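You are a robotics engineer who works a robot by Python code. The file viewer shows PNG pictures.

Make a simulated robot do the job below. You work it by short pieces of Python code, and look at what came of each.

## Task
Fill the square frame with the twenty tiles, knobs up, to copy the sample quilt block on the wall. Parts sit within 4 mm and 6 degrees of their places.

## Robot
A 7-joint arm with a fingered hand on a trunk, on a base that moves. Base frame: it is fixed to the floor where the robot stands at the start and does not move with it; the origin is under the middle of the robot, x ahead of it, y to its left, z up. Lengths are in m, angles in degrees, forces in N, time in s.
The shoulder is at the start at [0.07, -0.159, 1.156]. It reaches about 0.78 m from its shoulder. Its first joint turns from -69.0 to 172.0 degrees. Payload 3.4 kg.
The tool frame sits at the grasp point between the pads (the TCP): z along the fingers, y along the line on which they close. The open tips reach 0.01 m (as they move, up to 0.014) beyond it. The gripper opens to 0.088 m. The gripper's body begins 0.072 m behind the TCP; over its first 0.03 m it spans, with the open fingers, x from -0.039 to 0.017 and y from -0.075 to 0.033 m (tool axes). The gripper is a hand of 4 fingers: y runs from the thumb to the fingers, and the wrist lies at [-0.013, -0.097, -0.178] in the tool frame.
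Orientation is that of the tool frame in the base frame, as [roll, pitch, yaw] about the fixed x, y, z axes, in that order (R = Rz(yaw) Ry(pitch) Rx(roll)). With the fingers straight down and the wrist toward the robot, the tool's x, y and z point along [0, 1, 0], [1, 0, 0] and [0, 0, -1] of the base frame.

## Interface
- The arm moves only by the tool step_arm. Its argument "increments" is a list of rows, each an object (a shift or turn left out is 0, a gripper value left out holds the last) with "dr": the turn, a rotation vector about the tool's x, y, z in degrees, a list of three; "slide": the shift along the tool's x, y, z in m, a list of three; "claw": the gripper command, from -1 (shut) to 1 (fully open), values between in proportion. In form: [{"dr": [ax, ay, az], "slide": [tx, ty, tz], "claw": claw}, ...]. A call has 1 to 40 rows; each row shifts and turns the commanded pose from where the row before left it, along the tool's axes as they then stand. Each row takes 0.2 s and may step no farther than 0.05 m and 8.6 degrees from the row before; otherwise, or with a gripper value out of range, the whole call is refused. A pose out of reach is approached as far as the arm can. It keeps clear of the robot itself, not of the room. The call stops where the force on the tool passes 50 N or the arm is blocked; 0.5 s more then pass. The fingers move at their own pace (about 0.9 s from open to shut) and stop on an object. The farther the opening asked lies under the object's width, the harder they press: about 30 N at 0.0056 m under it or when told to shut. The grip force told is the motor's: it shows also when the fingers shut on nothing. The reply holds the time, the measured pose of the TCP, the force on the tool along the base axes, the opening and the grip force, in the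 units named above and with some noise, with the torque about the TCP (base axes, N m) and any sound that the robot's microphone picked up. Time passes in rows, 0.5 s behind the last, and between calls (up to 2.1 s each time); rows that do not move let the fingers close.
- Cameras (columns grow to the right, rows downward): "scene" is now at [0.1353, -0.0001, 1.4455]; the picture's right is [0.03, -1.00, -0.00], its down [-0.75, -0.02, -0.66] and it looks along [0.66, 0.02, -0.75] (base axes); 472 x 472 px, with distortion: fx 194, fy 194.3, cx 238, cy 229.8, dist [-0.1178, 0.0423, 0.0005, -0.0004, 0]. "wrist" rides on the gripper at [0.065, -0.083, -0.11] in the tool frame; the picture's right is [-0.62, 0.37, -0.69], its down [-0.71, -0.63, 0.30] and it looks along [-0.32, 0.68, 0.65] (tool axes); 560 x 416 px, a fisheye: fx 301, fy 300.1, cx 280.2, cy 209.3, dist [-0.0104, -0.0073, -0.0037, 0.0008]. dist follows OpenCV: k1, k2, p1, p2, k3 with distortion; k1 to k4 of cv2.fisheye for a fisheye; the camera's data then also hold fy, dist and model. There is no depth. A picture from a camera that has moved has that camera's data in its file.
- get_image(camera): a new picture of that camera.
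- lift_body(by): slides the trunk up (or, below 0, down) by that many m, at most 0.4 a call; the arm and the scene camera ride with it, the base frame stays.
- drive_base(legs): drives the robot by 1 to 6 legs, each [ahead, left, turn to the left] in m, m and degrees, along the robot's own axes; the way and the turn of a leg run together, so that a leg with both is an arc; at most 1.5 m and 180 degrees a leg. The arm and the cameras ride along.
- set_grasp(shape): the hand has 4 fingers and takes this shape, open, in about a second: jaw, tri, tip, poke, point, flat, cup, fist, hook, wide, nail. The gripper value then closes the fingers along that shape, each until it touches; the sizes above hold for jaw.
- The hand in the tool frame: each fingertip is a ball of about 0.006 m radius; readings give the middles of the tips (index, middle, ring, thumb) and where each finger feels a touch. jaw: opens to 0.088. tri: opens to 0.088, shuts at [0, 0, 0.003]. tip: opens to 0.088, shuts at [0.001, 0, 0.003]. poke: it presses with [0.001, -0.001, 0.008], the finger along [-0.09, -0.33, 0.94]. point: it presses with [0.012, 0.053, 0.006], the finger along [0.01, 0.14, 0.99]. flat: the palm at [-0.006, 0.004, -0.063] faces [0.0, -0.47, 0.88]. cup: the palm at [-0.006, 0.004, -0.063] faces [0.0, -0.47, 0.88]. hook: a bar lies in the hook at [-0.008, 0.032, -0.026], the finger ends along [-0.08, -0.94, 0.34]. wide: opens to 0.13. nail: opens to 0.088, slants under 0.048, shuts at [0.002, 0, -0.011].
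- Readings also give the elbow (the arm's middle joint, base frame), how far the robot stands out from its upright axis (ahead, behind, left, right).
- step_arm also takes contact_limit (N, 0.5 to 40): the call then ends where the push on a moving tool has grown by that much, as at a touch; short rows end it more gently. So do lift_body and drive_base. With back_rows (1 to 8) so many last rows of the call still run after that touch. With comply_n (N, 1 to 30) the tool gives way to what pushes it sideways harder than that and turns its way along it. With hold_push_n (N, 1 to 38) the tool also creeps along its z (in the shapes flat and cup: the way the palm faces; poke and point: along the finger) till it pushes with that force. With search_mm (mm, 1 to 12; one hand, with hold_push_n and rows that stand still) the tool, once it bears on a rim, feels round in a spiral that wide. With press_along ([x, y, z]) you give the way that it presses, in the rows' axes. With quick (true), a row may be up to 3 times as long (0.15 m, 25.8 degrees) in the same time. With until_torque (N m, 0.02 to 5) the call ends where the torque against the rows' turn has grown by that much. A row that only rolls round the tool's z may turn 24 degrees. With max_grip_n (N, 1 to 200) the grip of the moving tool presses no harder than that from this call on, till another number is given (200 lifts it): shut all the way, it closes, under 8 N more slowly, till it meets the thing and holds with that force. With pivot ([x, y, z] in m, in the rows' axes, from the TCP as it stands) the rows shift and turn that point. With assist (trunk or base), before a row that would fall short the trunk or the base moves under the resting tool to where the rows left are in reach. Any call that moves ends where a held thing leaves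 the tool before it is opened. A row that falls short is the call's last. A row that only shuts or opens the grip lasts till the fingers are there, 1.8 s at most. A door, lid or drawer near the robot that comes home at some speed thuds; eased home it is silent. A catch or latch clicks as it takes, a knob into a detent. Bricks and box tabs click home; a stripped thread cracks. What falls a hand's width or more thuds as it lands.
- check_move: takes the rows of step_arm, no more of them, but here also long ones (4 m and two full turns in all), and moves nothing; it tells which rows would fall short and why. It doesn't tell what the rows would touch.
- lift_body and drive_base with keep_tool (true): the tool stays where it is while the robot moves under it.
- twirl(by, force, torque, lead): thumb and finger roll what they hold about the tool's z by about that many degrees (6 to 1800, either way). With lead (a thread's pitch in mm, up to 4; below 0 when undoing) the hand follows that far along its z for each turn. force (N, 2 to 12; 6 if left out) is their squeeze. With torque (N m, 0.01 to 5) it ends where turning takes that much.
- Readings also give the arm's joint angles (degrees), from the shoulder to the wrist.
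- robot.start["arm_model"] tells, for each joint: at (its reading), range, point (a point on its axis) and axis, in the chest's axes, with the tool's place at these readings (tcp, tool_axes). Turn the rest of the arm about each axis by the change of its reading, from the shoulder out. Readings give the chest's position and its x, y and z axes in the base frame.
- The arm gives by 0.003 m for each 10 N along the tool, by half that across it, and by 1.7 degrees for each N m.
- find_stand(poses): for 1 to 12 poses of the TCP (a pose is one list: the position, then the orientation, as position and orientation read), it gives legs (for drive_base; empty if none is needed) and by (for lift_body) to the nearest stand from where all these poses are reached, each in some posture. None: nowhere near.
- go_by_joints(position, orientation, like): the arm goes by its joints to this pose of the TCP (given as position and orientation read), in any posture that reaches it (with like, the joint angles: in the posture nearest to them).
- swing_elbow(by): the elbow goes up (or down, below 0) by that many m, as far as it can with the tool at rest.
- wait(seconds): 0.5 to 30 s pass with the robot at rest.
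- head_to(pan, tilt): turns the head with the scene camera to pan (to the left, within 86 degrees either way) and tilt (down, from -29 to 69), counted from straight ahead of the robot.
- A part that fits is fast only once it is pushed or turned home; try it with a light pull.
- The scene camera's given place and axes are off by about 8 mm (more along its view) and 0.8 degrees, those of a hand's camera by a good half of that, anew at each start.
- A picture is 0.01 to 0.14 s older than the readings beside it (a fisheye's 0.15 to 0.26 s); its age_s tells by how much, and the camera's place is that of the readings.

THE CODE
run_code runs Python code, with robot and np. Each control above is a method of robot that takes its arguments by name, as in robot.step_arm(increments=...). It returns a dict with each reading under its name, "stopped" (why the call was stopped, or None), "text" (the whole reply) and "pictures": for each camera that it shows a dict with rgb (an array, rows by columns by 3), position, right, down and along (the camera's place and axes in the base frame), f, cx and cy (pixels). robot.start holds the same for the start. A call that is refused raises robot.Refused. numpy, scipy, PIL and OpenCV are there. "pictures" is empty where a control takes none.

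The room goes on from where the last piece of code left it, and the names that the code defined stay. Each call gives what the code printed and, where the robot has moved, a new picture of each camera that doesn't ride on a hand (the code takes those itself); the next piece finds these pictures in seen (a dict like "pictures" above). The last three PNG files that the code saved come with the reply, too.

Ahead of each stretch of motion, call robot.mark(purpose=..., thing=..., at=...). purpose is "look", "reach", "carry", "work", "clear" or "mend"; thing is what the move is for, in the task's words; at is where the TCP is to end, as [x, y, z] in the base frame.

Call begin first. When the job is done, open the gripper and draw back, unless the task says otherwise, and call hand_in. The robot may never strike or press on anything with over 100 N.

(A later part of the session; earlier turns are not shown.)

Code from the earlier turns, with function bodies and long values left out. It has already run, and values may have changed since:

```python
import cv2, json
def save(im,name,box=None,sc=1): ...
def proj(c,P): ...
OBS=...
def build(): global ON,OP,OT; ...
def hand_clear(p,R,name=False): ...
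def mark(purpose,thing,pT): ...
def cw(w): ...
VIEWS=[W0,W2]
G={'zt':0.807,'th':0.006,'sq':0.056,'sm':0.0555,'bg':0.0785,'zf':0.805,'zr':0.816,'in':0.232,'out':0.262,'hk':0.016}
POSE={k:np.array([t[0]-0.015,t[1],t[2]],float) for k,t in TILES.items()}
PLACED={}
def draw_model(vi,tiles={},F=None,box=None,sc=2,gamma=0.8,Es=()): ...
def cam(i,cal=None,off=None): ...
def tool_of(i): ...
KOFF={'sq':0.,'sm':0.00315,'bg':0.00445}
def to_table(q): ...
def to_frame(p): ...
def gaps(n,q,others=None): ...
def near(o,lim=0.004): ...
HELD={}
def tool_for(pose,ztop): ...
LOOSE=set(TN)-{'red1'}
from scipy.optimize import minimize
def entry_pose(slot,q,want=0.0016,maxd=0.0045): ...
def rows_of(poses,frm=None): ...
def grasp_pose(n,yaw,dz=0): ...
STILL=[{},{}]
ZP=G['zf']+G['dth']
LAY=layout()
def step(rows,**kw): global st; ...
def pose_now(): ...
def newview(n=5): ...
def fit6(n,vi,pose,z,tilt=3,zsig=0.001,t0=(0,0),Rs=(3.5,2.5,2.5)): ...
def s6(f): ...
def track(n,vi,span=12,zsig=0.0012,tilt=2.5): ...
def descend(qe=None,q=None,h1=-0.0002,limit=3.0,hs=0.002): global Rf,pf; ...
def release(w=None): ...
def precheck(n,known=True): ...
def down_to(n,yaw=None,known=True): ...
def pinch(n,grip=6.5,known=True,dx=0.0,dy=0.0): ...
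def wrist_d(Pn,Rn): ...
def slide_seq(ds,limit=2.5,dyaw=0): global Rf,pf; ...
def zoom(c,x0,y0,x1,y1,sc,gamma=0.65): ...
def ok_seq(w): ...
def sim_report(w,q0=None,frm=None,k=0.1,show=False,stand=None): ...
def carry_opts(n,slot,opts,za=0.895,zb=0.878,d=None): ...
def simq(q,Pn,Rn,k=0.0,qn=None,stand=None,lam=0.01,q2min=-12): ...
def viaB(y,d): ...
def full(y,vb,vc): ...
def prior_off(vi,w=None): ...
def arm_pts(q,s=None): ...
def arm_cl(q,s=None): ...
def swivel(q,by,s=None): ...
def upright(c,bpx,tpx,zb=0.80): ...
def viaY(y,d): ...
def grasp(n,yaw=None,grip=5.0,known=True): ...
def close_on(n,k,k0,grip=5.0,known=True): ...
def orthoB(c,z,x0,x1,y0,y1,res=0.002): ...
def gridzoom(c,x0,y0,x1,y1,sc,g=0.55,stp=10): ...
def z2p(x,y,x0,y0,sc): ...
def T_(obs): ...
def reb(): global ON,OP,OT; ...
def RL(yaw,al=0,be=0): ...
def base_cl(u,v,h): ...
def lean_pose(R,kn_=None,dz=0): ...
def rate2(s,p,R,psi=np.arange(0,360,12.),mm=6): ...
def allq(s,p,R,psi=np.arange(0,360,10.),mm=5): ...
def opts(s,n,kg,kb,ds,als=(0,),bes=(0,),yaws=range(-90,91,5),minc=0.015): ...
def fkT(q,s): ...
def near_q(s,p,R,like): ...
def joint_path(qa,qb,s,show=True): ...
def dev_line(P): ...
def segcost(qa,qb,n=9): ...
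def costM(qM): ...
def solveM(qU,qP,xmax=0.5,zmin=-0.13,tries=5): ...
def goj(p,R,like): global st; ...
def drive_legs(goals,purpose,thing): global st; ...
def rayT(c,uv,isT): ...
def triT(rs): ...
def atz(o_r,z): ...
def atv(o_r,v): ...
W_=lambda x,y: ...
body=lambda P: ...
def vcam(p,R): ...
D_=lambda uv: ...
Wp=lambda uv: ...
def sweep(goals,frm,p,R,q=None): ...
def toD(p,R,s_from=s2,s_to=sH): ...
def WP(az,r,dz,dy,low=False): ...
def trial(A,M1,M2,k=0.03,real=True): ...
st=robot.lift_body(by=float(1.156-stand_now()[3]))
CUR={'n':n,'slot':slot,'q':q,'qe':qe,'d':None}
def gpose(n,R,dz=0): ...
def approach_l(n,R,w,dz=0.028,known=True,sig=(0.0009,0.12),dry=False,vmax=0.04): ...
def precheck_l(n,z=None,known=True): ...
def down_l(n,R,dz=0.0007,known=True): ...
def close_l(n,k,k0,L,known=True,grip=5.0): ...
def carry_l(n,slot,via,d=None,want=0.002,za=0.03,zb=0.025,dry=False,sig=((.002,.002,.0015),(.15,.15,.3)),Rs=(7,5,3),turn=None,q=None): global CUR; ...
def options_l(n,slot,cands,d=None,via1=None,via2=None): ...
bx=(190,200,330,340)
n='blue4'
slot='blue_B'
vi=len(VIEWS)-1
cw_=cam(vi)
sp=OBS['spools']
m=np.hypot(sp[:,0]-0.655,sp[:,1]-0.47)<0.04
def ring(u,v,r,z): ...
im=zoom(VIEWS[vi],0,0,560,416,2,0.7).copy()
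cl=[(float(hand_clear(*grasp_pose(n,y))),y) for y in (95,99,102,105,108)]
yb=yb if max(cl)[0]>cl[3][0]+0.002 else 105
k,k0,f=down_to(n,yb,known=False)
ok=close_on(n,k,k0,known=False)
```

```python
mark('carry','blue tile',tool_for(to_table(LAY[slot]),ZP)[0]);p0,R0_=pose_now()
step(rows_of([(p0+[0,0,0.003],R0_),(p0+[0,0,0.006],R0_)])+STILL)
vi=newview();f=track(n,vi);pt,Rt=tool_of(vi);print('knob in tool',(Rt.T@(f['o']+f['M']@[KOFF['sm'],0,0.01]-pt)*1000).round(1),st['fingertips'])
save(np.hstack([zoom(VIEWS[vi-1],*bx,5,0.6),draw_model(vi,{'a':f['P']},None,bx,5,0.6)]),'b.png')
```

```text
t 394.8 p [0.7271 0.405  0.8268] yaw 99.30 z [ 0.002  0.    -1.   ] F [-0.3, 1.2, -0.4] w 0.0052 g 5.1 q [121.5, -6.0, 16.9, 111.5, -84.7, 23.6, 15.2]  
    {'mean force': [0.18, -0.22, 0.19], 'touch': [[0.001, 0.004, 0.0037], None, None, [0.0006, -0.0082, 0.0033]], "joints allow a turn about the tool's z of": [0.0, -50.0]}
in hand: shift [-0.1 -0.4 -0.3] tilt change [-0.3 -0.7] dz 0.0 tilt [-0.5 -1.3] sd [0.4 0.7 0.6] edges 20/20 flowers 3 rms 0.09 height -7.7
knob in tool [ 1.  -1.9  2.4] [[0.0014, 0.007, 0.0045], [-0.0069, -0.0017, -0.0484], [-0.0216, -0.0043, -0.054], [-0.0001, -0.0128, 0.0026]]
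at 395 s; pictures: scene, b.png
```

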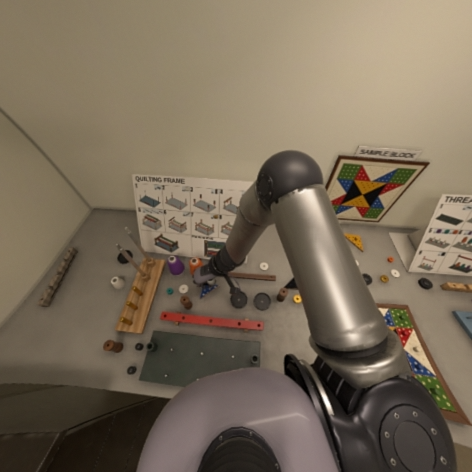

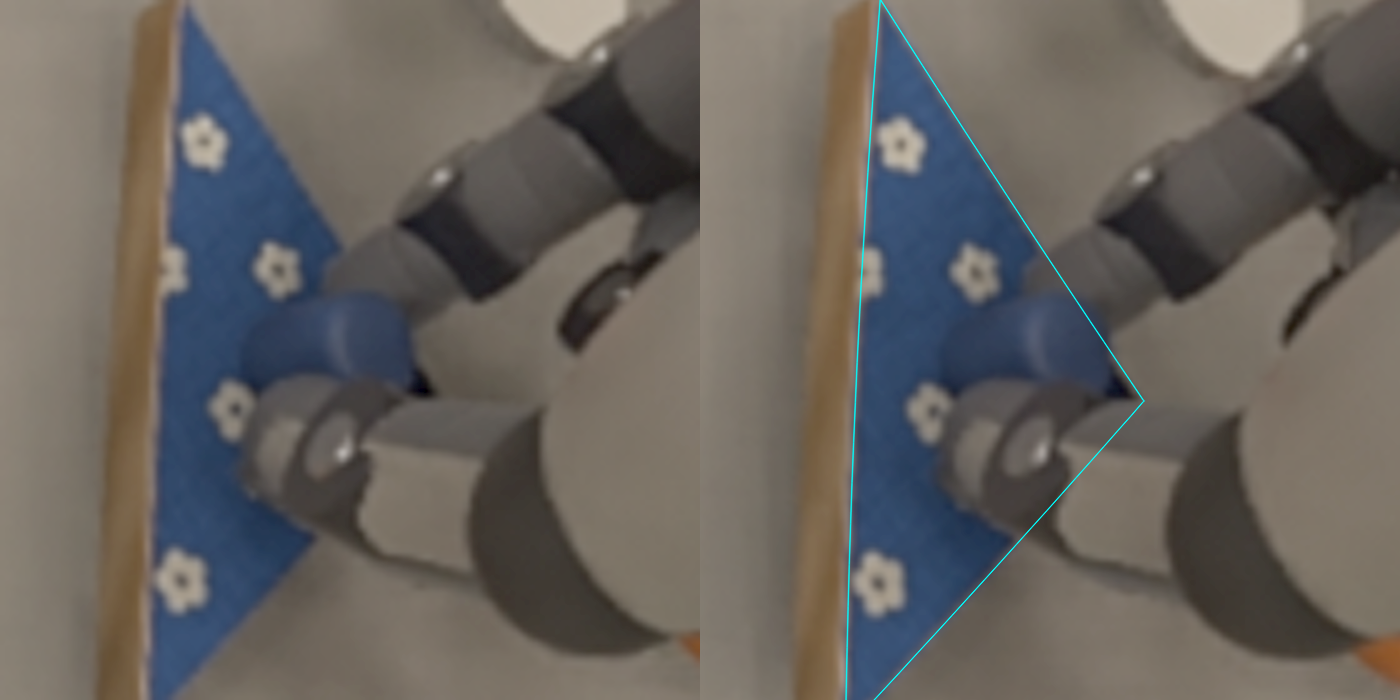

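```python
mark('mend','blue tile',p0);p1,R1=pose_now()
step(rows_of([(p0+[0,0,0.0025],R1),(p0+[0,0,0.0002],R1)])+[{},{'claw':cw(0.019)},{'slide':[0.0014,-0.0006,0.0]}]+STILL)
HELD.clear();LOOSE.add(n);POSE[n]=f['x'][:3];k,k0,f=precheck(n,False);print(st['fingertips'])
```

```text
t 397.1 p [0.7259 0.4037 0.8218] yaw 99.30 z [ 0.002  0.    -1.   ] F [-0.3, -0.3, -0.4] w 0.0185 g 0.0 q [120.3, -6.0, 16.7, 111.1, -83.2, 23.7, 13.2]  
    {'mean force': [0.07, -0.57, -0.18], "joints allow a turn about the tool's z of": [0.0, -50.0]}
pre-pinch knob in tool [-0.6 -0.7  1.9] by the earlier fit [-0.3 -1.2  3. ] dz 1.1 tilt [ 0. -0.] sd [0.3 0.  0. ] edges 18/18 flowers 3 rms 0.09
[[-0.0006, 0.0165, 0.0041], [-0.0066, -0.0033, -0.0411], [-0.0211, -0.0052, -0.0472], [-0.0003, -0.0166, 0.002]]
at 397 s; pictures: scene, b.png
```

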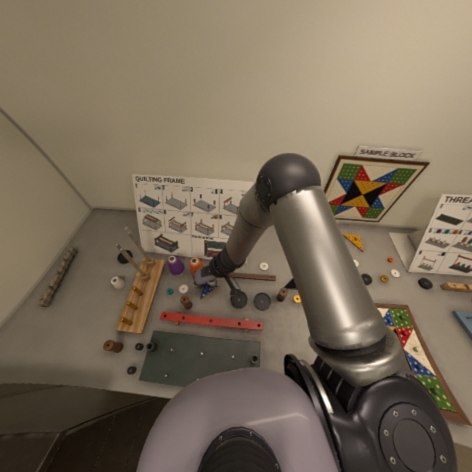

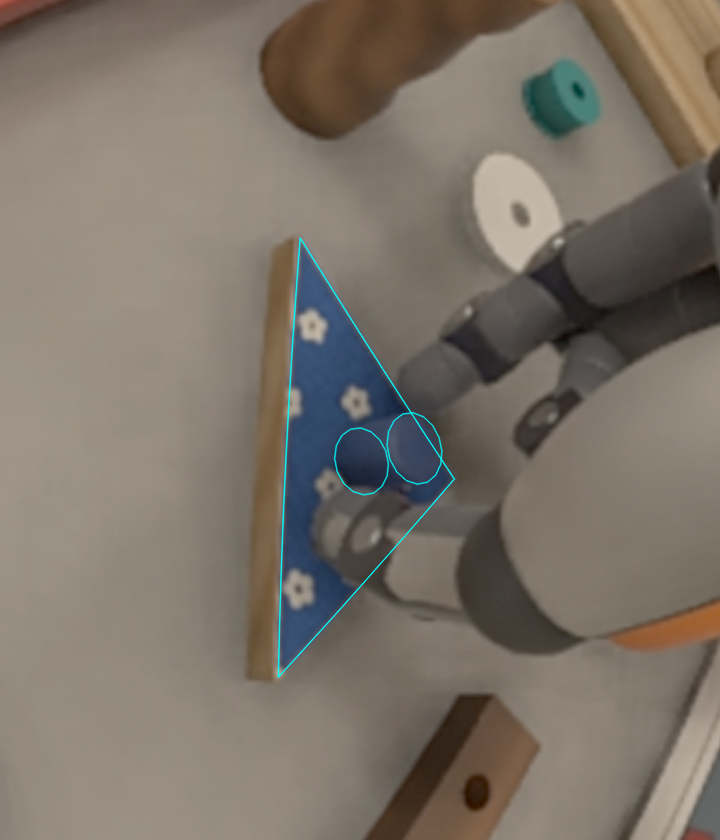

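```python
POSE[n]=f['x'][:3];ok=pinch(n,5.0,False);print(ok)
```

```text
t 398.4 p [0.7258 0.4038 0.822 ] yaw 99.30 z [ 0.002  0.    -1.   ] F [-0.9, -0.7, 1.0] w 0.0052 g 4.7 q [120.3, -6.0, 16.7, 111.1, -83.3, 23.7, 13.2]  
    {'mean force': [-0.06, -0.03, 0.31], 'touch': [[0.0015, 0.0037, 0.0041], None, None, [0.0007, -0.0062, 0.0027]], "joints allow a turn about the tool's z of": [0.0, -50.0]}
tile moved [-0.2 -0.6  6.3] knob in tool [-0.1 -0.9  1.7] dz 0.9 tilt [-0.8 -0.4] sd [0.4 0.6 0.6] edges 18/18 flowers 3 rms 0.11 tips [[1.3, 8.4, 4.0], [-0.8, -11.5, 1.5]]
True
at 398 s; pictures: scene, b.png
```

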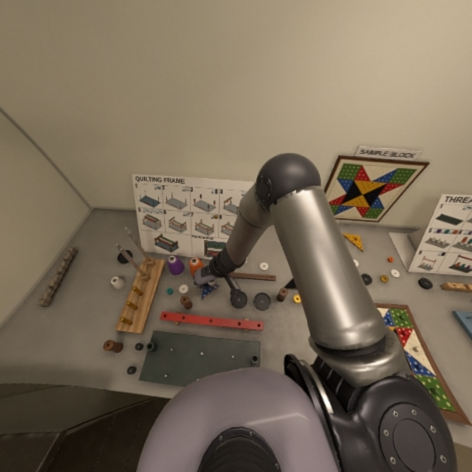

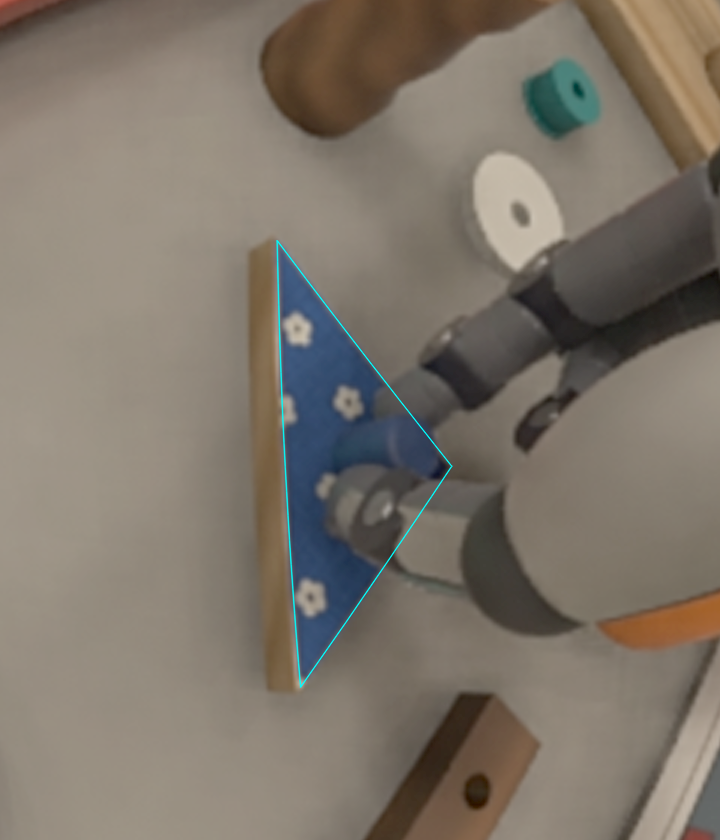

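```python
f=carry_l(n,slot,[(0.762,0.28,0.895,0.1),(0.768,0.10,0.905,0.4),(0.66,-0.045,0.89,0.75)],za=0.04,zb=0.022,want=0.003)
```

```text
target [-0.0769  0.0382 44.8598] {'wB': 0.8, 'red_B': 3.06, 'cream_B': 0.1, 'green_BL': 0.65, 'red_L': 1.97} entry [ 4.5 -1.6  0. ] {'cream_B': 2.2, 'green_BL': 2.24, 'red_L': 3.45} turn -2 
 ([29, 27, 32, 40, 46, 55, 62, 64, 40, 19, 20, 43, 64, 58, 51, 35, 31, 27, 23, 19, 19, 14], np.float64(9.8)) (array([ 133.5986,   51.4778,  -75.4687,  114.2228, -136.8221,   62.426 ,  -33.5017]), 'rows 21 minq2 -5 armclear 0.122 elbowz 1.26 hand 0.021 wrist 0.328')
t 403.1 p [ 0.5002 -0.1059  0.8486] yaw 97.10 z [-0.004  0.019 -1.   ] F [0.1, 0.4, -1.3] w 0.0068 g 4.9 q [141.3, 52.3, -79.4, 115.3, -141.6, 59.1, -30.8]  
    {'mean force': [0.41, 0.08, -0.88], 'touch': [[0.0003, 0.004, 0.0038], None, None, [0.001, -0.0078, 0.0026]], "joints allow a turn about the tool's z of": [130.0, -110.0]}
('elbow', array([ 0.631, -0.082,  1.275]), 'fore 0.223 rodsR', 'upper 0.286')
view 151 vs prior [-1.8 -0.1  1.6] [ 0.02 -0.05 -0.  ] nF [0, 0, 27] nT 119 mad 0.16
in hand: shift [ 0.1  0.2 -5. ] tilt change [-2.7  0.3] dz -0.1 tilt [-2.6  0.2] sd [0.4 0.7 0.6] edges 19/19 flowers 3 rms 0.19 height 16.0
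refit {'green_BR': ([-0.2, 0.2, 0.0], 10, 10), 'blue_L': ([0.2, -0.1, 0.5], 14, 14), 'red_B': ([0.1, 0.3, -0.2], 24, 24), 'yellow_T': ([0.1, -0.1, 0.2], 10, 10), 'cream_B': ([-0.2, -0.5, 0.2], 39, 48), 'green_BL': ([-0.3, 0.2, -0.2], 14, 14)}
target [-0.077   0.0381 45.    ] {'wB': 0.6, 'red_B': 2.59, 'cream_B': 0.45, 'green_BL': 0.9, 'red_L': 2.17} entry [ 2.1 -0.6  0. ] {'wB': 2.68, 'red_B': 3.64, 'cream_B': 1.5, 'green_BL': 1.51, 'red_L': 2.55}
at 403 s; pictures: scene, a.png
```

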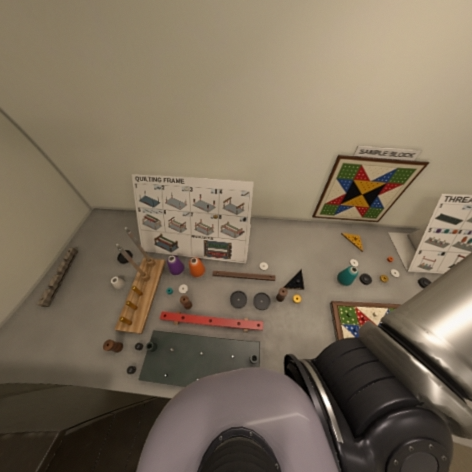

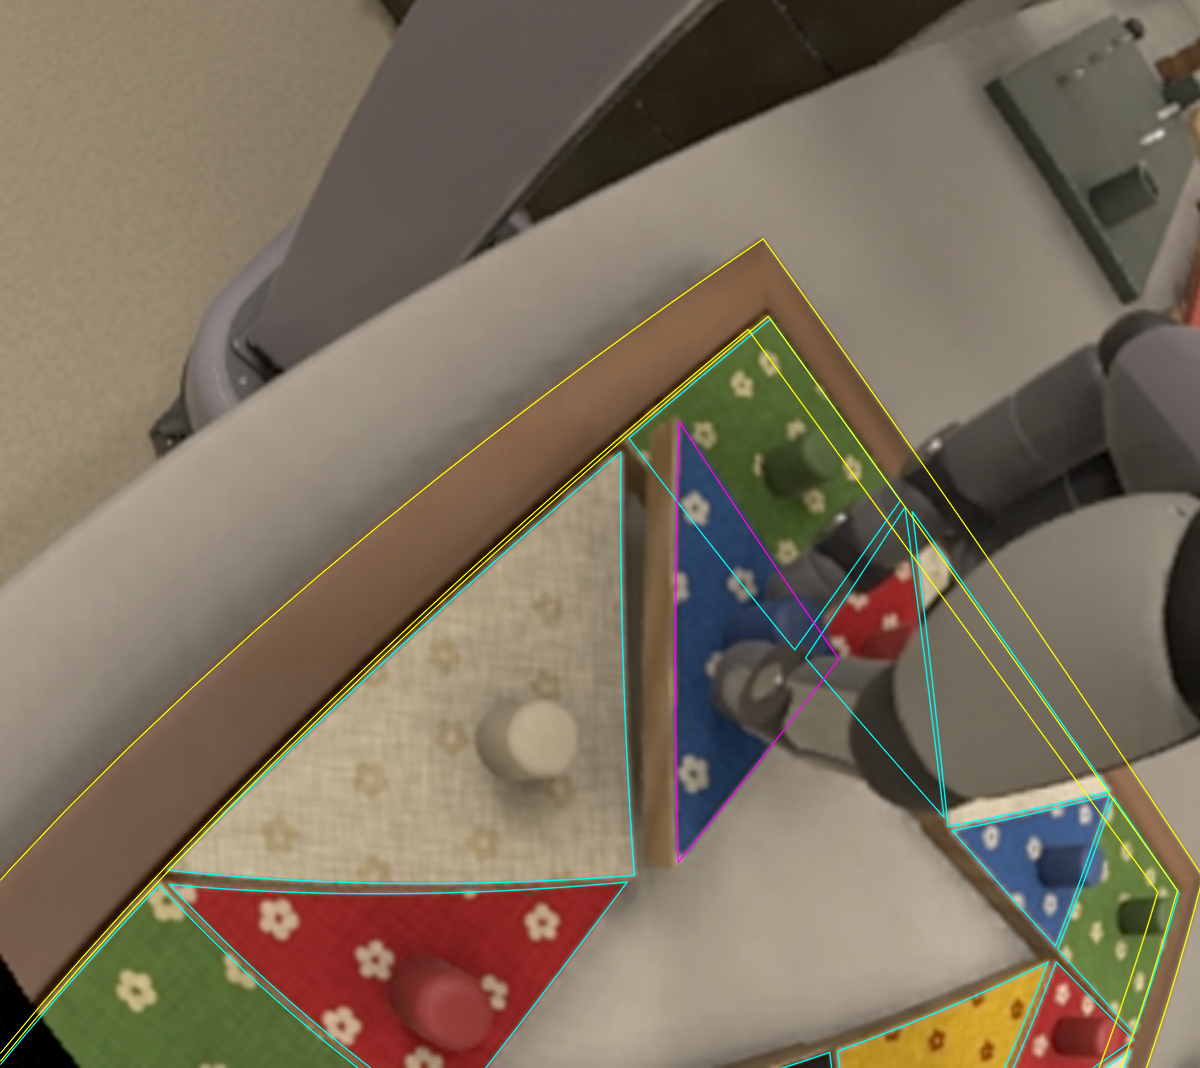

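```python
CUR['qe']=entry_pose(slot,CUR['q'],want=0.003,maxd=0.007);print((CUR['qe']-CUR['q'])*1000,near(gaps(slot,CUR['qe'])))
f=descend(h1=0.0003)
```

```text
[ 5.0702 -1.8718  0.    ] {'cream_B': 2.77, 'green_BL': 2.78, 'red_L': 3.82}
t 406.1 p [ 0.5014 -0.1047  0.8343] yaw 102.01 z [-0.011  0.06  -0.998] F [-0.3, 0.1, 1.5] w 0.0064 g 5.0 q [140.6, 55.3, -75.8, 112.0, -146.5, 58.3, -29.5]  
    {'mean force': [-0.13, -0.06, 0.16], 'touch': [[0.0016, 0.005, 0.0026], None, None, [-0.001, -0.0074, 0.0028]], "joints allow a turn about the tool's z of": [140.0, -120.0]}
view 152 vs prior [ 1.  -0.1  0.1] [-0.04  0.06 -0.13] nF [0, 0, 24] nT 117 mad 0.10
in hand: shift [-0.3 -0.2 -0.4] tilt change [-0.2 -1.6] dz 0.4 tilt [-0.3 -1.3] sd [0.4 0.7 0.6] edges 19/19 flowers 3 rms 0.09 height 0.9
tool err [ 1.2 -0.2  0.2] corner heights [ 1.2 -0.   1.5] ERR [ 1.16 -0.37 -0.7 ] {'wB': 1.98, 'red_B': 2.65, 'cream_B': 1.48, 'green_BL': 1.05, 'red_L': 2.56}
at 406 s; pictures: scene, b.png
```

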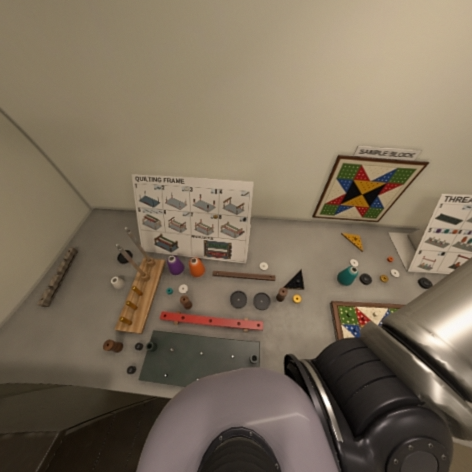

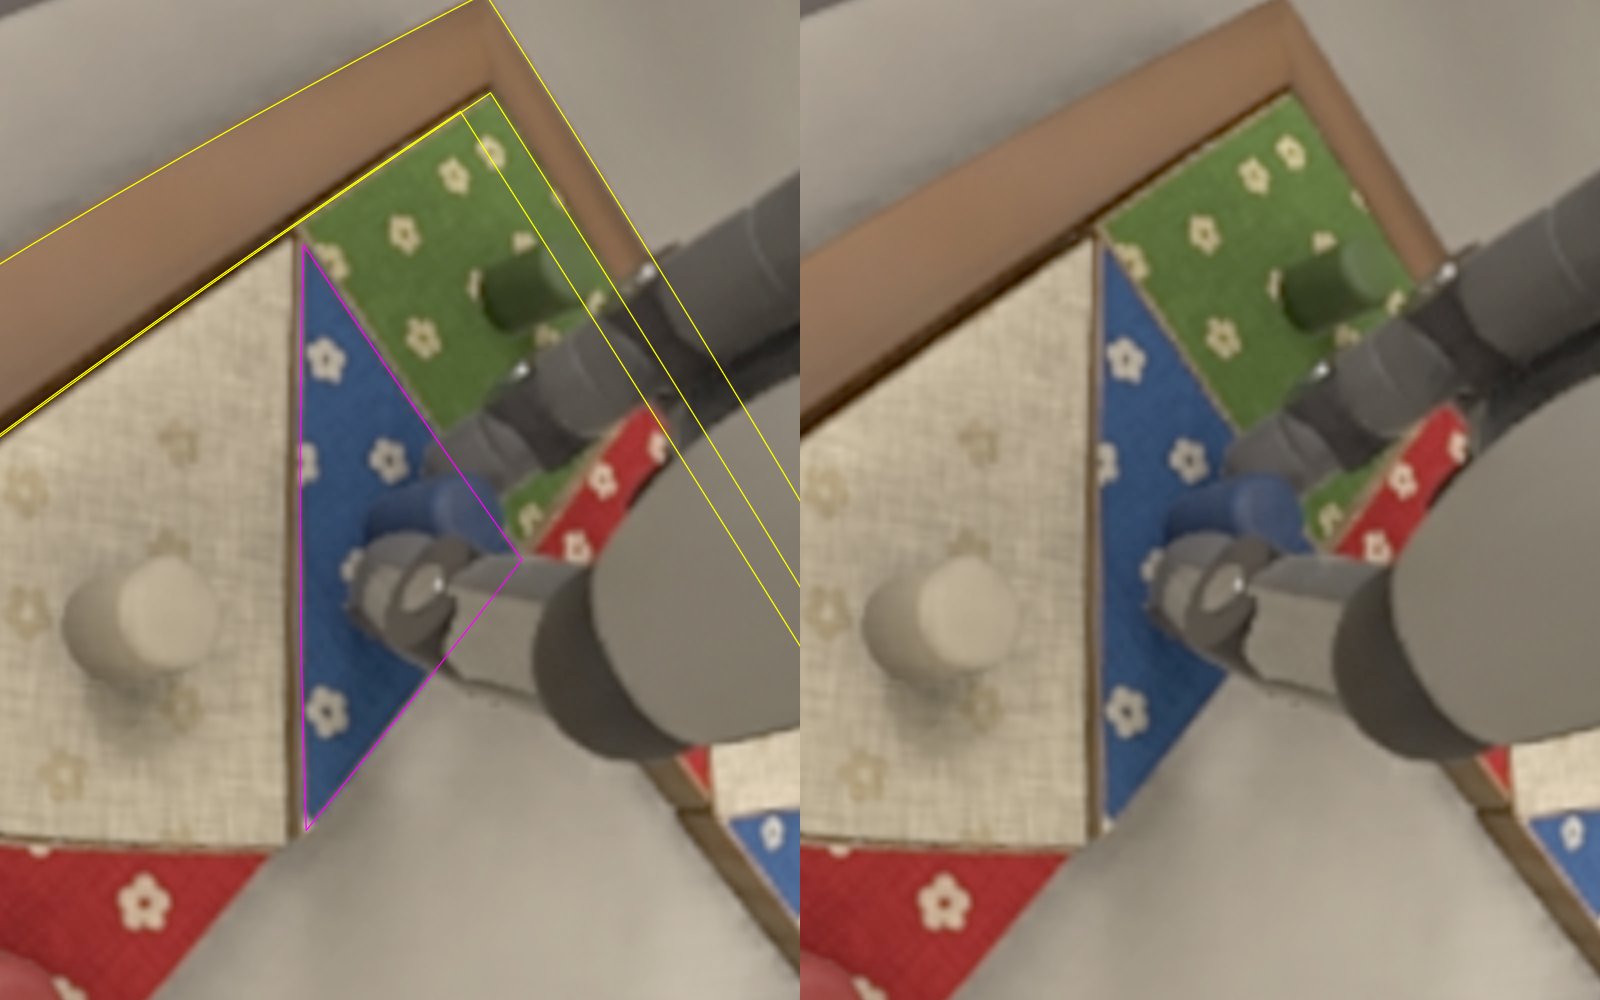

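```python
f=slide_seq([(-0.8,0.2,0),(-1.6,0.4,0),(-1.6,0.4,-1.0)],dyaw=0.6)
```

```text
t 407.6 p [ 0.5004 -0.1049  0.8347] yaw 102.51 z [-0.011  0.058 -0.998] F [1.0, -0.4, 0.3] w 0.0063 g 4.8 q [140.4, 55.3, -75.7, 112.1, -146.7, 58.2, -29.9] STOP stopped in row 5: the force on the tool changed by as much as was asked; the commanded pose now lies on the row's line, as far along as the tool got
    {'mean force': [0.28, 0.25, 1.98], 'touch': [[0.001, 0.005, 0.0034], None, None, [0.0003, -0.0069, 0.0041]], "joints allow a turn about the tool's z of": [150.0, -120.0], 'stopped in row 5': "the force on the tool changed by as much as was asked; the commanded pose now lies on the row's line, as far along as the tool got"}
view 153 vs prior [-0.6 -0.2 -0.5] [-0.02 -0.02 -0.06] nF [0, 0, 25] nT 116 mad 0.11
in hand: shift [0.3 0.3 1.6] tilt change [-0.6  0.2] dz 0.2 tilt [-1. -1.] sd [0.4 0.6 0.6] edges 19/19 flowers 3 rms 0.05 height 0.7
tool err [ 0.4 -0.5  0.6] corner heights [ 0.7 -0.2  1.6] ERR [ 0.26 -0.26  1.38] {'wB': 0.43, 'red_B': 3.58, 'cream_B': -0.47, 'green_BL': 0.72, 'red_L': 2.37}
at 408 s; pictures: scene, b.png
```

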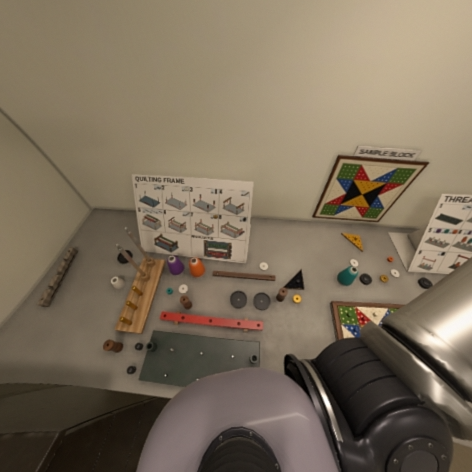

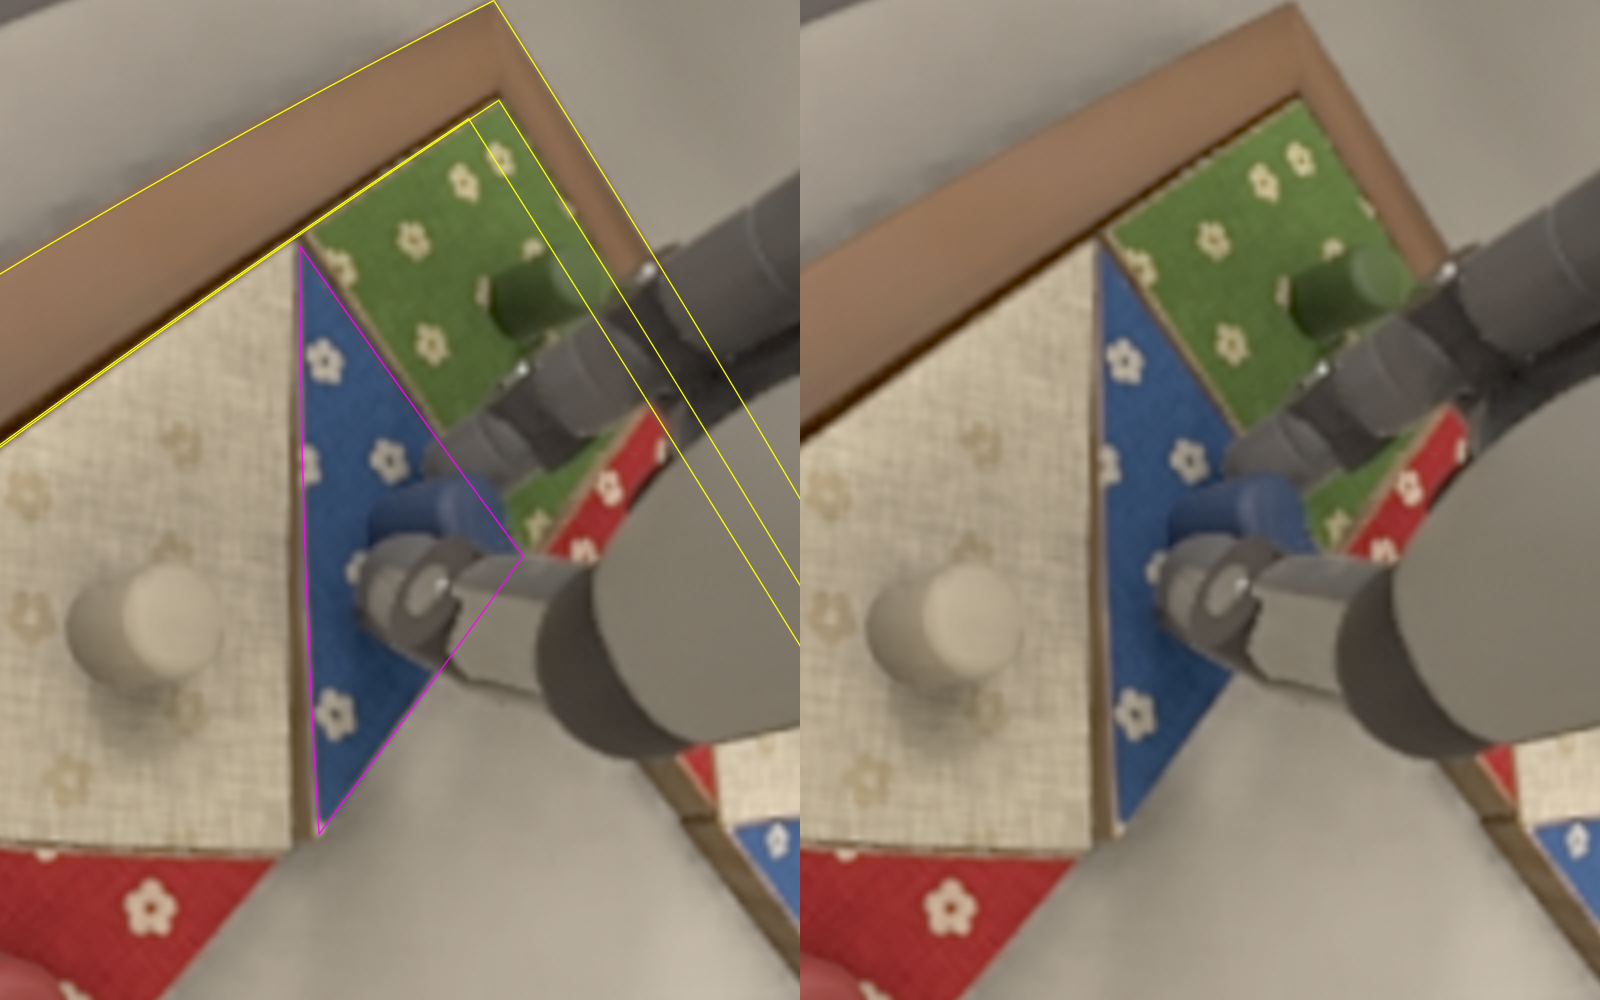

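```python
def room(slot,others,q0=None):
    q0=LAY[slot] if q0 is None else q0
    r=minimize(lambda x:-min(gaps(slot,q0+[x[0]/1000,x[1]/1000,x[2]],others).values())*1000,[0,0,0],method='Nelder-Mead',options={'initial_simplex':[[0,0,0],[.5,0,0],[0,.5,0],[0,0,.5]],'xatol':.01,'fatol':.002});q=q0+[r.x[0]/1000,r.x[1]/1000,r.x[2]];return q,-r.fun
def snug_black(others,g=0.3):
    q0=LAY['black_L']
    def f_(x):
        q=q0+[x[0]/1000,x[1]/1000,x[2]];gp=np.array(list(gaps('black_L',q,others).values()))*1000
        return 20*np.sum(np.maximum(g-gp,0)**2)-(x[0]+x[1])+0.5*x[2]**2
    x=minimize(f_,[0,0,0],method='Nelder-Mead',options={'initial_simplex':[[0,0,0],[.5,0,0],[0,.5,0],[0,0,.5]]}).x;return q0+[x[0]/1000,x[1]/1000,x[2]]
for qb in [to_frame(np.r_[f['o'][:2],f['x'][2]]),LAY['blue_B']]:
    o=dict(PLACED,blue_B=qb);qk=snug_black(o);o['black_L']=qk;qy,r=room('yellow_B',o);print(((qk-LAY['black_L'])*[1000,1000,1]).round(1),((qy-LAY['yellow_B'])*[1000,1000,1]).round(1),round(r,2),near(gaps('yellow_B',qy,o)))
```

```text
[ 3.5  1.3 -0.2] [1.6 1.1 0.2] 2.11 {'green_BR': 3.77, 'blue_R': 3.2, 'black_R': 2.11, 'red_B': 3.47, 'yellow_T': 2.44, 'cream_B': 3.12, 'green_BL': 3.26, 'red_L': 2.11, 'blue_B': 2.28, 'black_L': 3.07}
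[ 3.5  1.3 -0.2] [0.9 0.8 0.2] 2.4 {'green_BR': 3.05, 'blue_R': 2.88, 'black_R': 2.41, 'red_B': 2.75, 'yellow_T': 2.74, 'cream_B': 2.4, 'green_BL': 2.54, 'red_L': 2.41, 'blue_B': 2.52, 'black_L': 3.79}
at 408 s; pictures: none, as the robot has not moved
```

```python
f=release(w=0.02)
print([(y,float(hand_clear(*gpose('black2',RL(y)),True)[0]),str(hand_clear(*gpose('black2',RL(y)),True)[1])) for y in range(-60,121,20)])
options_l('black2','black_L',[(20,0,0),(40,0,0),(55,0,0),(70,0,0),(40,15,2),(55,15,2)],via1=[(0.66,-0.03,0.885,0.6)],via2=[(0.67,-0.02,0.885,0.5)])
```

```text
t 409.2 p [ 0.5004 -0.1048  0.8348] yaw 102.51 z [-0.011  0.058 -0.998] F [-0.1, -0.5, -0.5] w 0.0188 g 0.0 q [140.4, 55.3, -75.7, 112.1, -146.7, 58.2, -29.9]  
    {'mean force': [-0.1, 0.07, 0.11], "joints allow a turn about the tool's z of": [150.0, -120.0]}
view 154 vs prior [-0.2  0.1  0. ] [ 0.02 -0.03 -0.04] nF [0, 0, 24] nT 117 mad 0.12
released ERR [0.53 0.34 2.69] 18 / 19 flat? dz 0.1 tilt [0.4 0.5] sd [0.4 0.7 0.6] edges 16/17 flowers 2 rms 0.09 {'wB': 0.31, 'cream_B': -0.72, 'green_BL': -0.28, 'red_L': 2.53} refit {'green_BR': ([-0.1, 0.2, -0.1], 9, 9), 'cream_L': ([0.7, -0.2, 0.3], 12, 12), 'blue_L': ([0.2, 0.1, 0.1], 13, 13), 'red_B': ([0.0, 0.1, -0.0], 23, 23), 'yellow_T': ([0.1, -0.1, 0.2], 6, 6), 'cream_B': ([-0.5, -0.6, 0.9], 33, 33), 'green_BL': ([0.1, -0.0, 0.3], 15, 15)}
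[(-60, 0.02, 'spools'), (-40, 0.018, 'spools'), (-20, 0.024, 'spools'), (0, 0.035, 'spools'), (20, 0.044, 'spools'), (40, 0.047, 'low'), (60, 0.042, 'low'), (80, 0.037, 'spools'), (100, 0.021, 'spools'), (120, 0.012, 'spools')]
black2 black_L turn 43
20 0 0 [126.  24. -22. 134. -35.  49.  -4.] [ 129.   52.  -70.  112. -113.   70.  -14.] hand 0.044 spools path 0.044 arm 0.116 wrist 0.367 0.250 rows 16 12 None
40 0 0 [128.  28. -25. 128. -59.  43.  -4.] [ 126.   49.  -66.  109. -124.   68.  -21.] hand 0.047 low path 0.047 arm 0.115 wrist 0.367 0.277 rows 14 12 None
55 0 0 [127.  27. -27. 123. -78.  44.   2.] [ 121.   45.  -62.  108. -129.   67.  -27.] hand 0.043 low path 0.043 arm 0.098 wrist 0.367 0.297 rows 14 12 None
70 0 0 [124.  22. -28. 118. -92.  49.   5.] [ 118.   41.  -59.  108. -134.   65.  -34.] hand 0.040 low path 0.040 arm 0.086 wrist 0.367 0.316 rows 14 12 None
40 15 2 [123.  27. -29. 119. -83.  52.  26.] [ 114.   45.  -58.  101. -130.   75.   -3.] hand 0.053 low path 0.053 arm 0.074 wrist 0.366 0.320 rows 14 12 None
55 15 2 [119.  23. -30. 112. -95.  57.  29.] [ 111.   40.  -56.  102. -135.   72.  -11.] hand 0.047 low path 0.047 arm 0.062 wrist 0.367 0.345 rows 14 12 None
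at 409 s; pictures: scene, a.png
```

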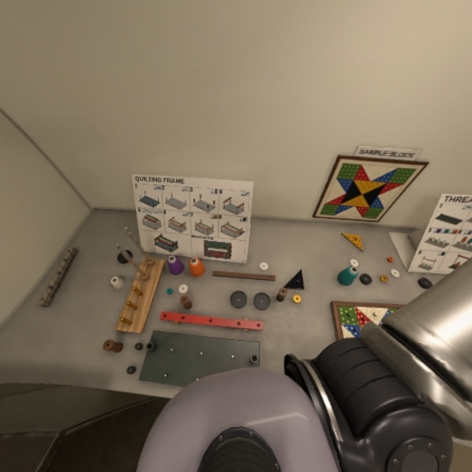

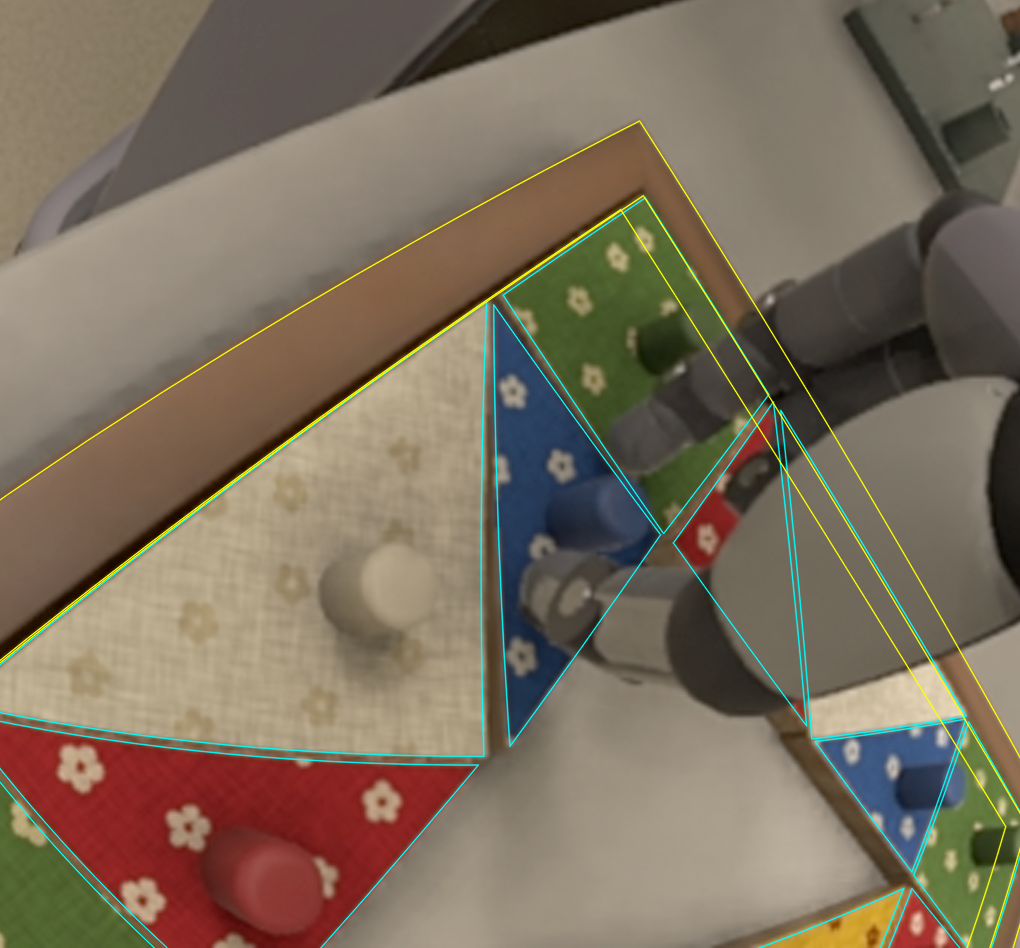

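```python
for qb in [PLACED['blue_B'],LAY['blue_B']]:
    o=dict(PLACED,blue_B=qb);qk=LAY['black_L']+[0.0015,0.001,0];print(near(gaps('black_L',qk,o)));o['black_L']=qk;qy,r=room('yellow_B',o);print(((qy-LAY['yellow_B'])*[1000,1000,1]).round(1),round(r,2),near(gaps('yellow_B',qy,o)))
H_=G['in']/2
print({k:np.round(v*[1000,1000,1],1).tolist() for k,v in LAY.items()})
print({k:np.round(v*[1000,1000,1],1).tolist() for k,v in PLACED.items()})
```

```text
{'green_TL': 0.42, 'cream_L': 0.45, 'blue_L': 0.73, 'black_R': 3.85, 'red_T': 2.65, 'yellow_T': 1.62, 'red_L': 0.68}
[2.  0.7 0.2] 1.55 {'blue_R': 2.79, 'black_R': 1.55, 'red_B': 3.8, 'yellow_T': 2.13, 'green_BL': 3.4, 'red_L': 2.54, 'blue_B': 1.55, 'black_L': 1.55}
{'green_TL': 0.42, 'cream_L': 0.45, 'blue_L': 0.73, 'black_R': 3.85, 'red_T': 2.65, 'yellow_T': 1.62, 'red_L': 0.68}
[ 0.6  0.7 -0.2] 2.38 {'green_BR': 2.51, 'blue_R': 2.9, 'black_R': 2.38, 'red_B': 2.43, 'yellow_T': 2.97, 'cream_B': 2.66, 'green_BL': 2.38, 'red_L': 2.38, 'blue_B': 2.44, 'black_L': 2.43}
{'green_TL': [85.9, 85.9, 0.0], 'green_TR': [85.9, -85.9, 0.0], 'green_BR': [-85.9, -85.9, 0.0], 'green_BL': [-85.9, 85.3, 0.0], 'red_T': [77.0, 38.1, 135.0], 'red_R': [38.7, -77.0, 45.0], 'red_B': [-77.0, -38.7, -45.0], 'red_L': [-38.7, 76.4, -135.0], 'blue_T': [77.0, -38.7, -135.0], 'blue_R': [-38.7, -77.0, 135.0], 'blue_B': [-77.0, 38.1, 45.0], 'blue_L': [38.7, 77.0, -45.0], 'cream_T': [95.3, -0.5, 180.0], 'cream_R': [0.0, -95.3, 90.0], 'cream_B': [-95.3, -0.5, 0.0], 'cream_L': [0.0, 95.3, -90.0], 'yellow_T': [38.2, -0.5, 180.0], 'yellow_B': [-38.2, -0.5, 0.0], 'black_L': [0.0, 38.2, -90.0], 'black_R': [0.0, -39.2, 90.0]}
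{'red_R': [38.7, -77.6, 45.0], 'green_TR': [86.1, -86.7, -0.2], 'green_BR': [-86.9, -85.8, -0.3], 'cream_R': [0.8, -95.3, 90.0], 'blue_R': [-39.2, -77.1, 134.0], 'blue_T': [76.7, -39.7, -135.1], 'green_TL': [85.8, 85.8, -0.8], 'cream_L': [1.3, 95.4, -89.9], 'blue_L': [38.6, 77.0, -45.0], 'black_R': [0.6, -39.6, 90.2], 'cream_T': [95.7, -2.9, -180.0], 'red_T': [77.7, 37.6, 135.6], 'red_B': [-77.1, -39.2, -45.2], 'yellow_T': [38.7, -1.6, -179.0], 'cream_B': [-96.0, -1.5, 0.1], 'green_BL': [-86.4, 85.5, 90.1], 'red_L': [-38.3, 77.2, -134.1], 'blue_B': [-76.5, 38.4, 47.7]}
at 409 s; pictures: none, as the robot has not moved
```

```python
for nm,qb in [('as is',PLACED['blue_B']),('squared',np.array([-0.0773,0.038,45.]))]:
    o=dict(PLACED,blue_B=qb)
    for first in ('yellow_B','black_L'):
        q_,r=room(first,o);print(nm,'first',first,((q_-LAY[first])*[1000,1000,1]).round(1),round(r,2),near(gaps(first,q_,o)))
o=dict(PLACED,blue_B=np.array([-0.0773,0.038,45.]))
for dq in [(0,0),(-0.0005,-0.0007),(-0.001,-0.001)]:
    qy=LAY['yellow_B']+[*dq,0];print(near(gaps('yellow_B',qy,o)));q_,r=room('black_L',dict(o,yellow_B=qy));print('   black last',((q_-LAY['black_L'])*[1000,1000,1]).round(1),round(r,2))
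```

```text
as is first yellow_B [2.2 1.4 0.2] 1.83 {'blue_R': 3.5, 'black_R': 1.84, 'yellow_T': 2.43, 'green_BL': 3.67, 'red_L': 1.84, 'blue_B': 1.83}
as is first black_L [-0.7 -1.   0.5] 2.22 {'green_TL': 2.43, 'cream_L': 2.43, 'blue_L': 2.22, 'black_R': 2.25, 'yellow_T': 2.22, 'green_BL': 2.25, 'red_L': 3.17, 'blue_B': 2.22}
squared first yellow_B [ 0.6  0.7 -0.2] 2.38 {'green_BR': 2.51, 'blue_R': 2.9, 'black_R': 2.38, 'red_B': 2.43, 'yellow_T': 2.97, 'cream_B': 2.66, 'green_BL': 2.38, 'red_L': 2.38, 'blue_B': 2.72}
squared first black_L [-0.7 -1.   0.5] 2.23 {'green_TL': 2.46, 'cream_L': 2.45, 'blue_L': 2.23, 'black_R': 2.24, 'yellow_T': 2.23, 'green_BL': 2.29, 'red_L': 3.2, 'blue_B': 2.23}
{'green_BR': 1.97, 'blue_R': 2.11, 'black_R': 2.36, 'red_B': 1.82, 'yellow_T': 2.97, 'cream_B': 2.05, 'green_BL': 2.23, 'red_L': 3.16, 'blue_B': 2.1}
   black last [ 0.1 -0.1  0.2] 1.55
{'green_BR': 1.47, 'blue_R': 1.4, 'black_R': 2.22, 'red_B': 1.32, 'yellow_T': 2.84, 'cream_B': 1.55, 'green_BL': 2.93, 'red_L': 3.85, 'blue_B': 1.6}
   black last [-0.3 -0.5  0.1] 1.94
{'green_BR': 0.97, 'blue_R': 1.13, 'black_R': 2.37, 'red_B': 0.82, 'yellow_T': 2.99, 'cream_B': 1.05, 'green_BL': 3.23, 'blue_B': 1.1}
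   black last [-0.4 -0.7  0.3] 2.08
at 409 s; pictures: none, as the robot has not moved
```

```python
n='yellow1';slot='yellow_B';print(POSE[n])
options_l(n,slot,[(-55,0,0),(-45,0,0),(-50,12,2),(-50,20,2),(-42,20,2),(-50,26,2),(-40,26,2),(-30,26,2)],via1=[(0.58,-0.16,0.885,0.35),(0.72,-0.215,0.89,0.8),(0.85,-0.20,0.885,1.0)],via2=[(0.88,-0.2,0.88,0.05),(0.76,-0.21,0.885,0.35)])
```

```text
[  0.9728  -0.1763 -52.0124]
yellow1 yellow_B turn 51
-55 0 0 [105.  34. -23.  62. -36. -12.  69.] [130.  60. -80. 125. -73.  78.   8.] hand 0.024 wall path 0.024 arm 0.086 wrist 0.519 0.297 rows 28 16 None
-45 0 0 [109.  40. -18.  64. -51.  -7.  67.] [132.  60. -82. 121. -80.  78.   4.] hand 0.019 wall path 0.019 arm 0.098 wrist 0.515 0.313 rows 26 16 None
-50 12 2 [108.  37. -26.  69. -50.   8.  83.] [129.  64. -81. 114. -87.  83.  20.] hand 0.029 wall path 0.029 arm 0.082 wrist 0.503 0.343 rows 27 16 None
-50 20 2 [107.  38. -28.  70. -51.  18.  90.] [126.  67. -78. 107. -93.  86.  29.] hand 0.033 wall path 0.033 arm 0.072 wrist 0.500 0.358 rows 27 16 None
-42 20 2 [104.  39. -30.  67. -63.  25.  98.] [121.  66. -74. 104. -96.  88.  26.] hand 0.028 wall path 0.028 arm 0.079 wrist 0.507 0.358 rows 26 16 None
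-50 26 2 [105.  40. -29.  71. -50.  25.  92.] [121.  69. -75. 102. -96.  90.  35.] hand 0.037 wall path 0.037 arm 0.065 wrist 0.500 0.358 rows 27 16 None
-40 26 2 [102.  41. -31.  65. -63.  34. 101.] [ 115.   67.  -69.   98. -100.   91.   32.] hand 0.029 wall path 0.029 arm 0.078 wrist 0.513 0.358 rows 26 16 None
-30 26 2 [ 96.  42. -33.  58. -71.  43. 106.] [ 109.   65.  -65.   95. -105.   93.   29.] hand 0.023 wall path 0.023 arm 0.092 wrist 0.529 0.358 rows 25 16 None
at 409 s; pictures: scene
```

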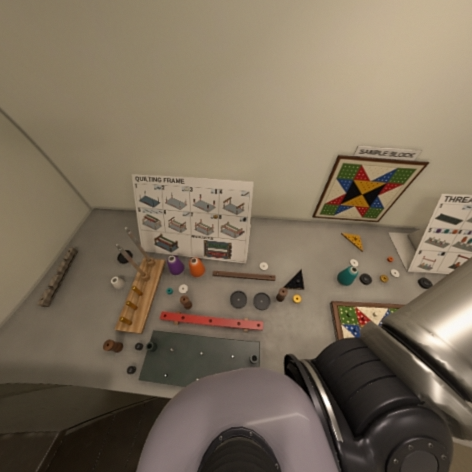

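```python
p0,R0_=pose_now();RY=RL(-42,24,2);h=gpose(n,RY,0.028)
w=[(p0+[0,0,0.035],R0_),(np.array([0.59,-0.165,0.885]),RL(45,9,1)),(np.array([0.73,-0.205,0.89]),RL(-15,20,2)),(np.array([0.86,-0.195,0.88]),RY),(h[0]+[-0.03,-0.003,0.014],RY)]
f=approach_l(n,RY,w,known=False)
```

```text
([16, 12, 22, 28, 32, 40, 51, 44, 40, 39, 41, 45, 43, 43, 43, 46, 56, 59, 65, 57, 57, 72, 98, 89, 65, 53], np.float64(11.6)) (array([111.6398,  41.2798, -31.584 ,  70.8391, -66.7978,  26.9178,  98.1838]), 'rows 25 minq2 39 armclear 0.097 elbowz 1.21 hand 0.030 wrist 0.359')
t 415.5 p [ 0.9773 -0.1805  0.8468] yaw -41.76 z [ 0.289  0.281 -0.915] F [0.7, 0.8, -0.5] w 0.0208 g 0.0 q [120.8, 53.3, -19.8, 71.3, -74.5, 14.5, 86.0]  
    {'mean force': [-0.31, 0.16, 0.24], "joints allow a turn about the tool's z of": [80.0, -60.0]}
('elbow', array([ 0.681, -0.061,  1.22 ]), 'fore 0.098 teal', 'upper 0.286')
seen yellow1 [  0.9728  -0.1758 -51.9113] moved [-0.   0.5  0.1] score 0.71 32 / 38 3 size ratio 1.011
flowers (4, 4)
at 415 s; pictures: scene, a.png
```

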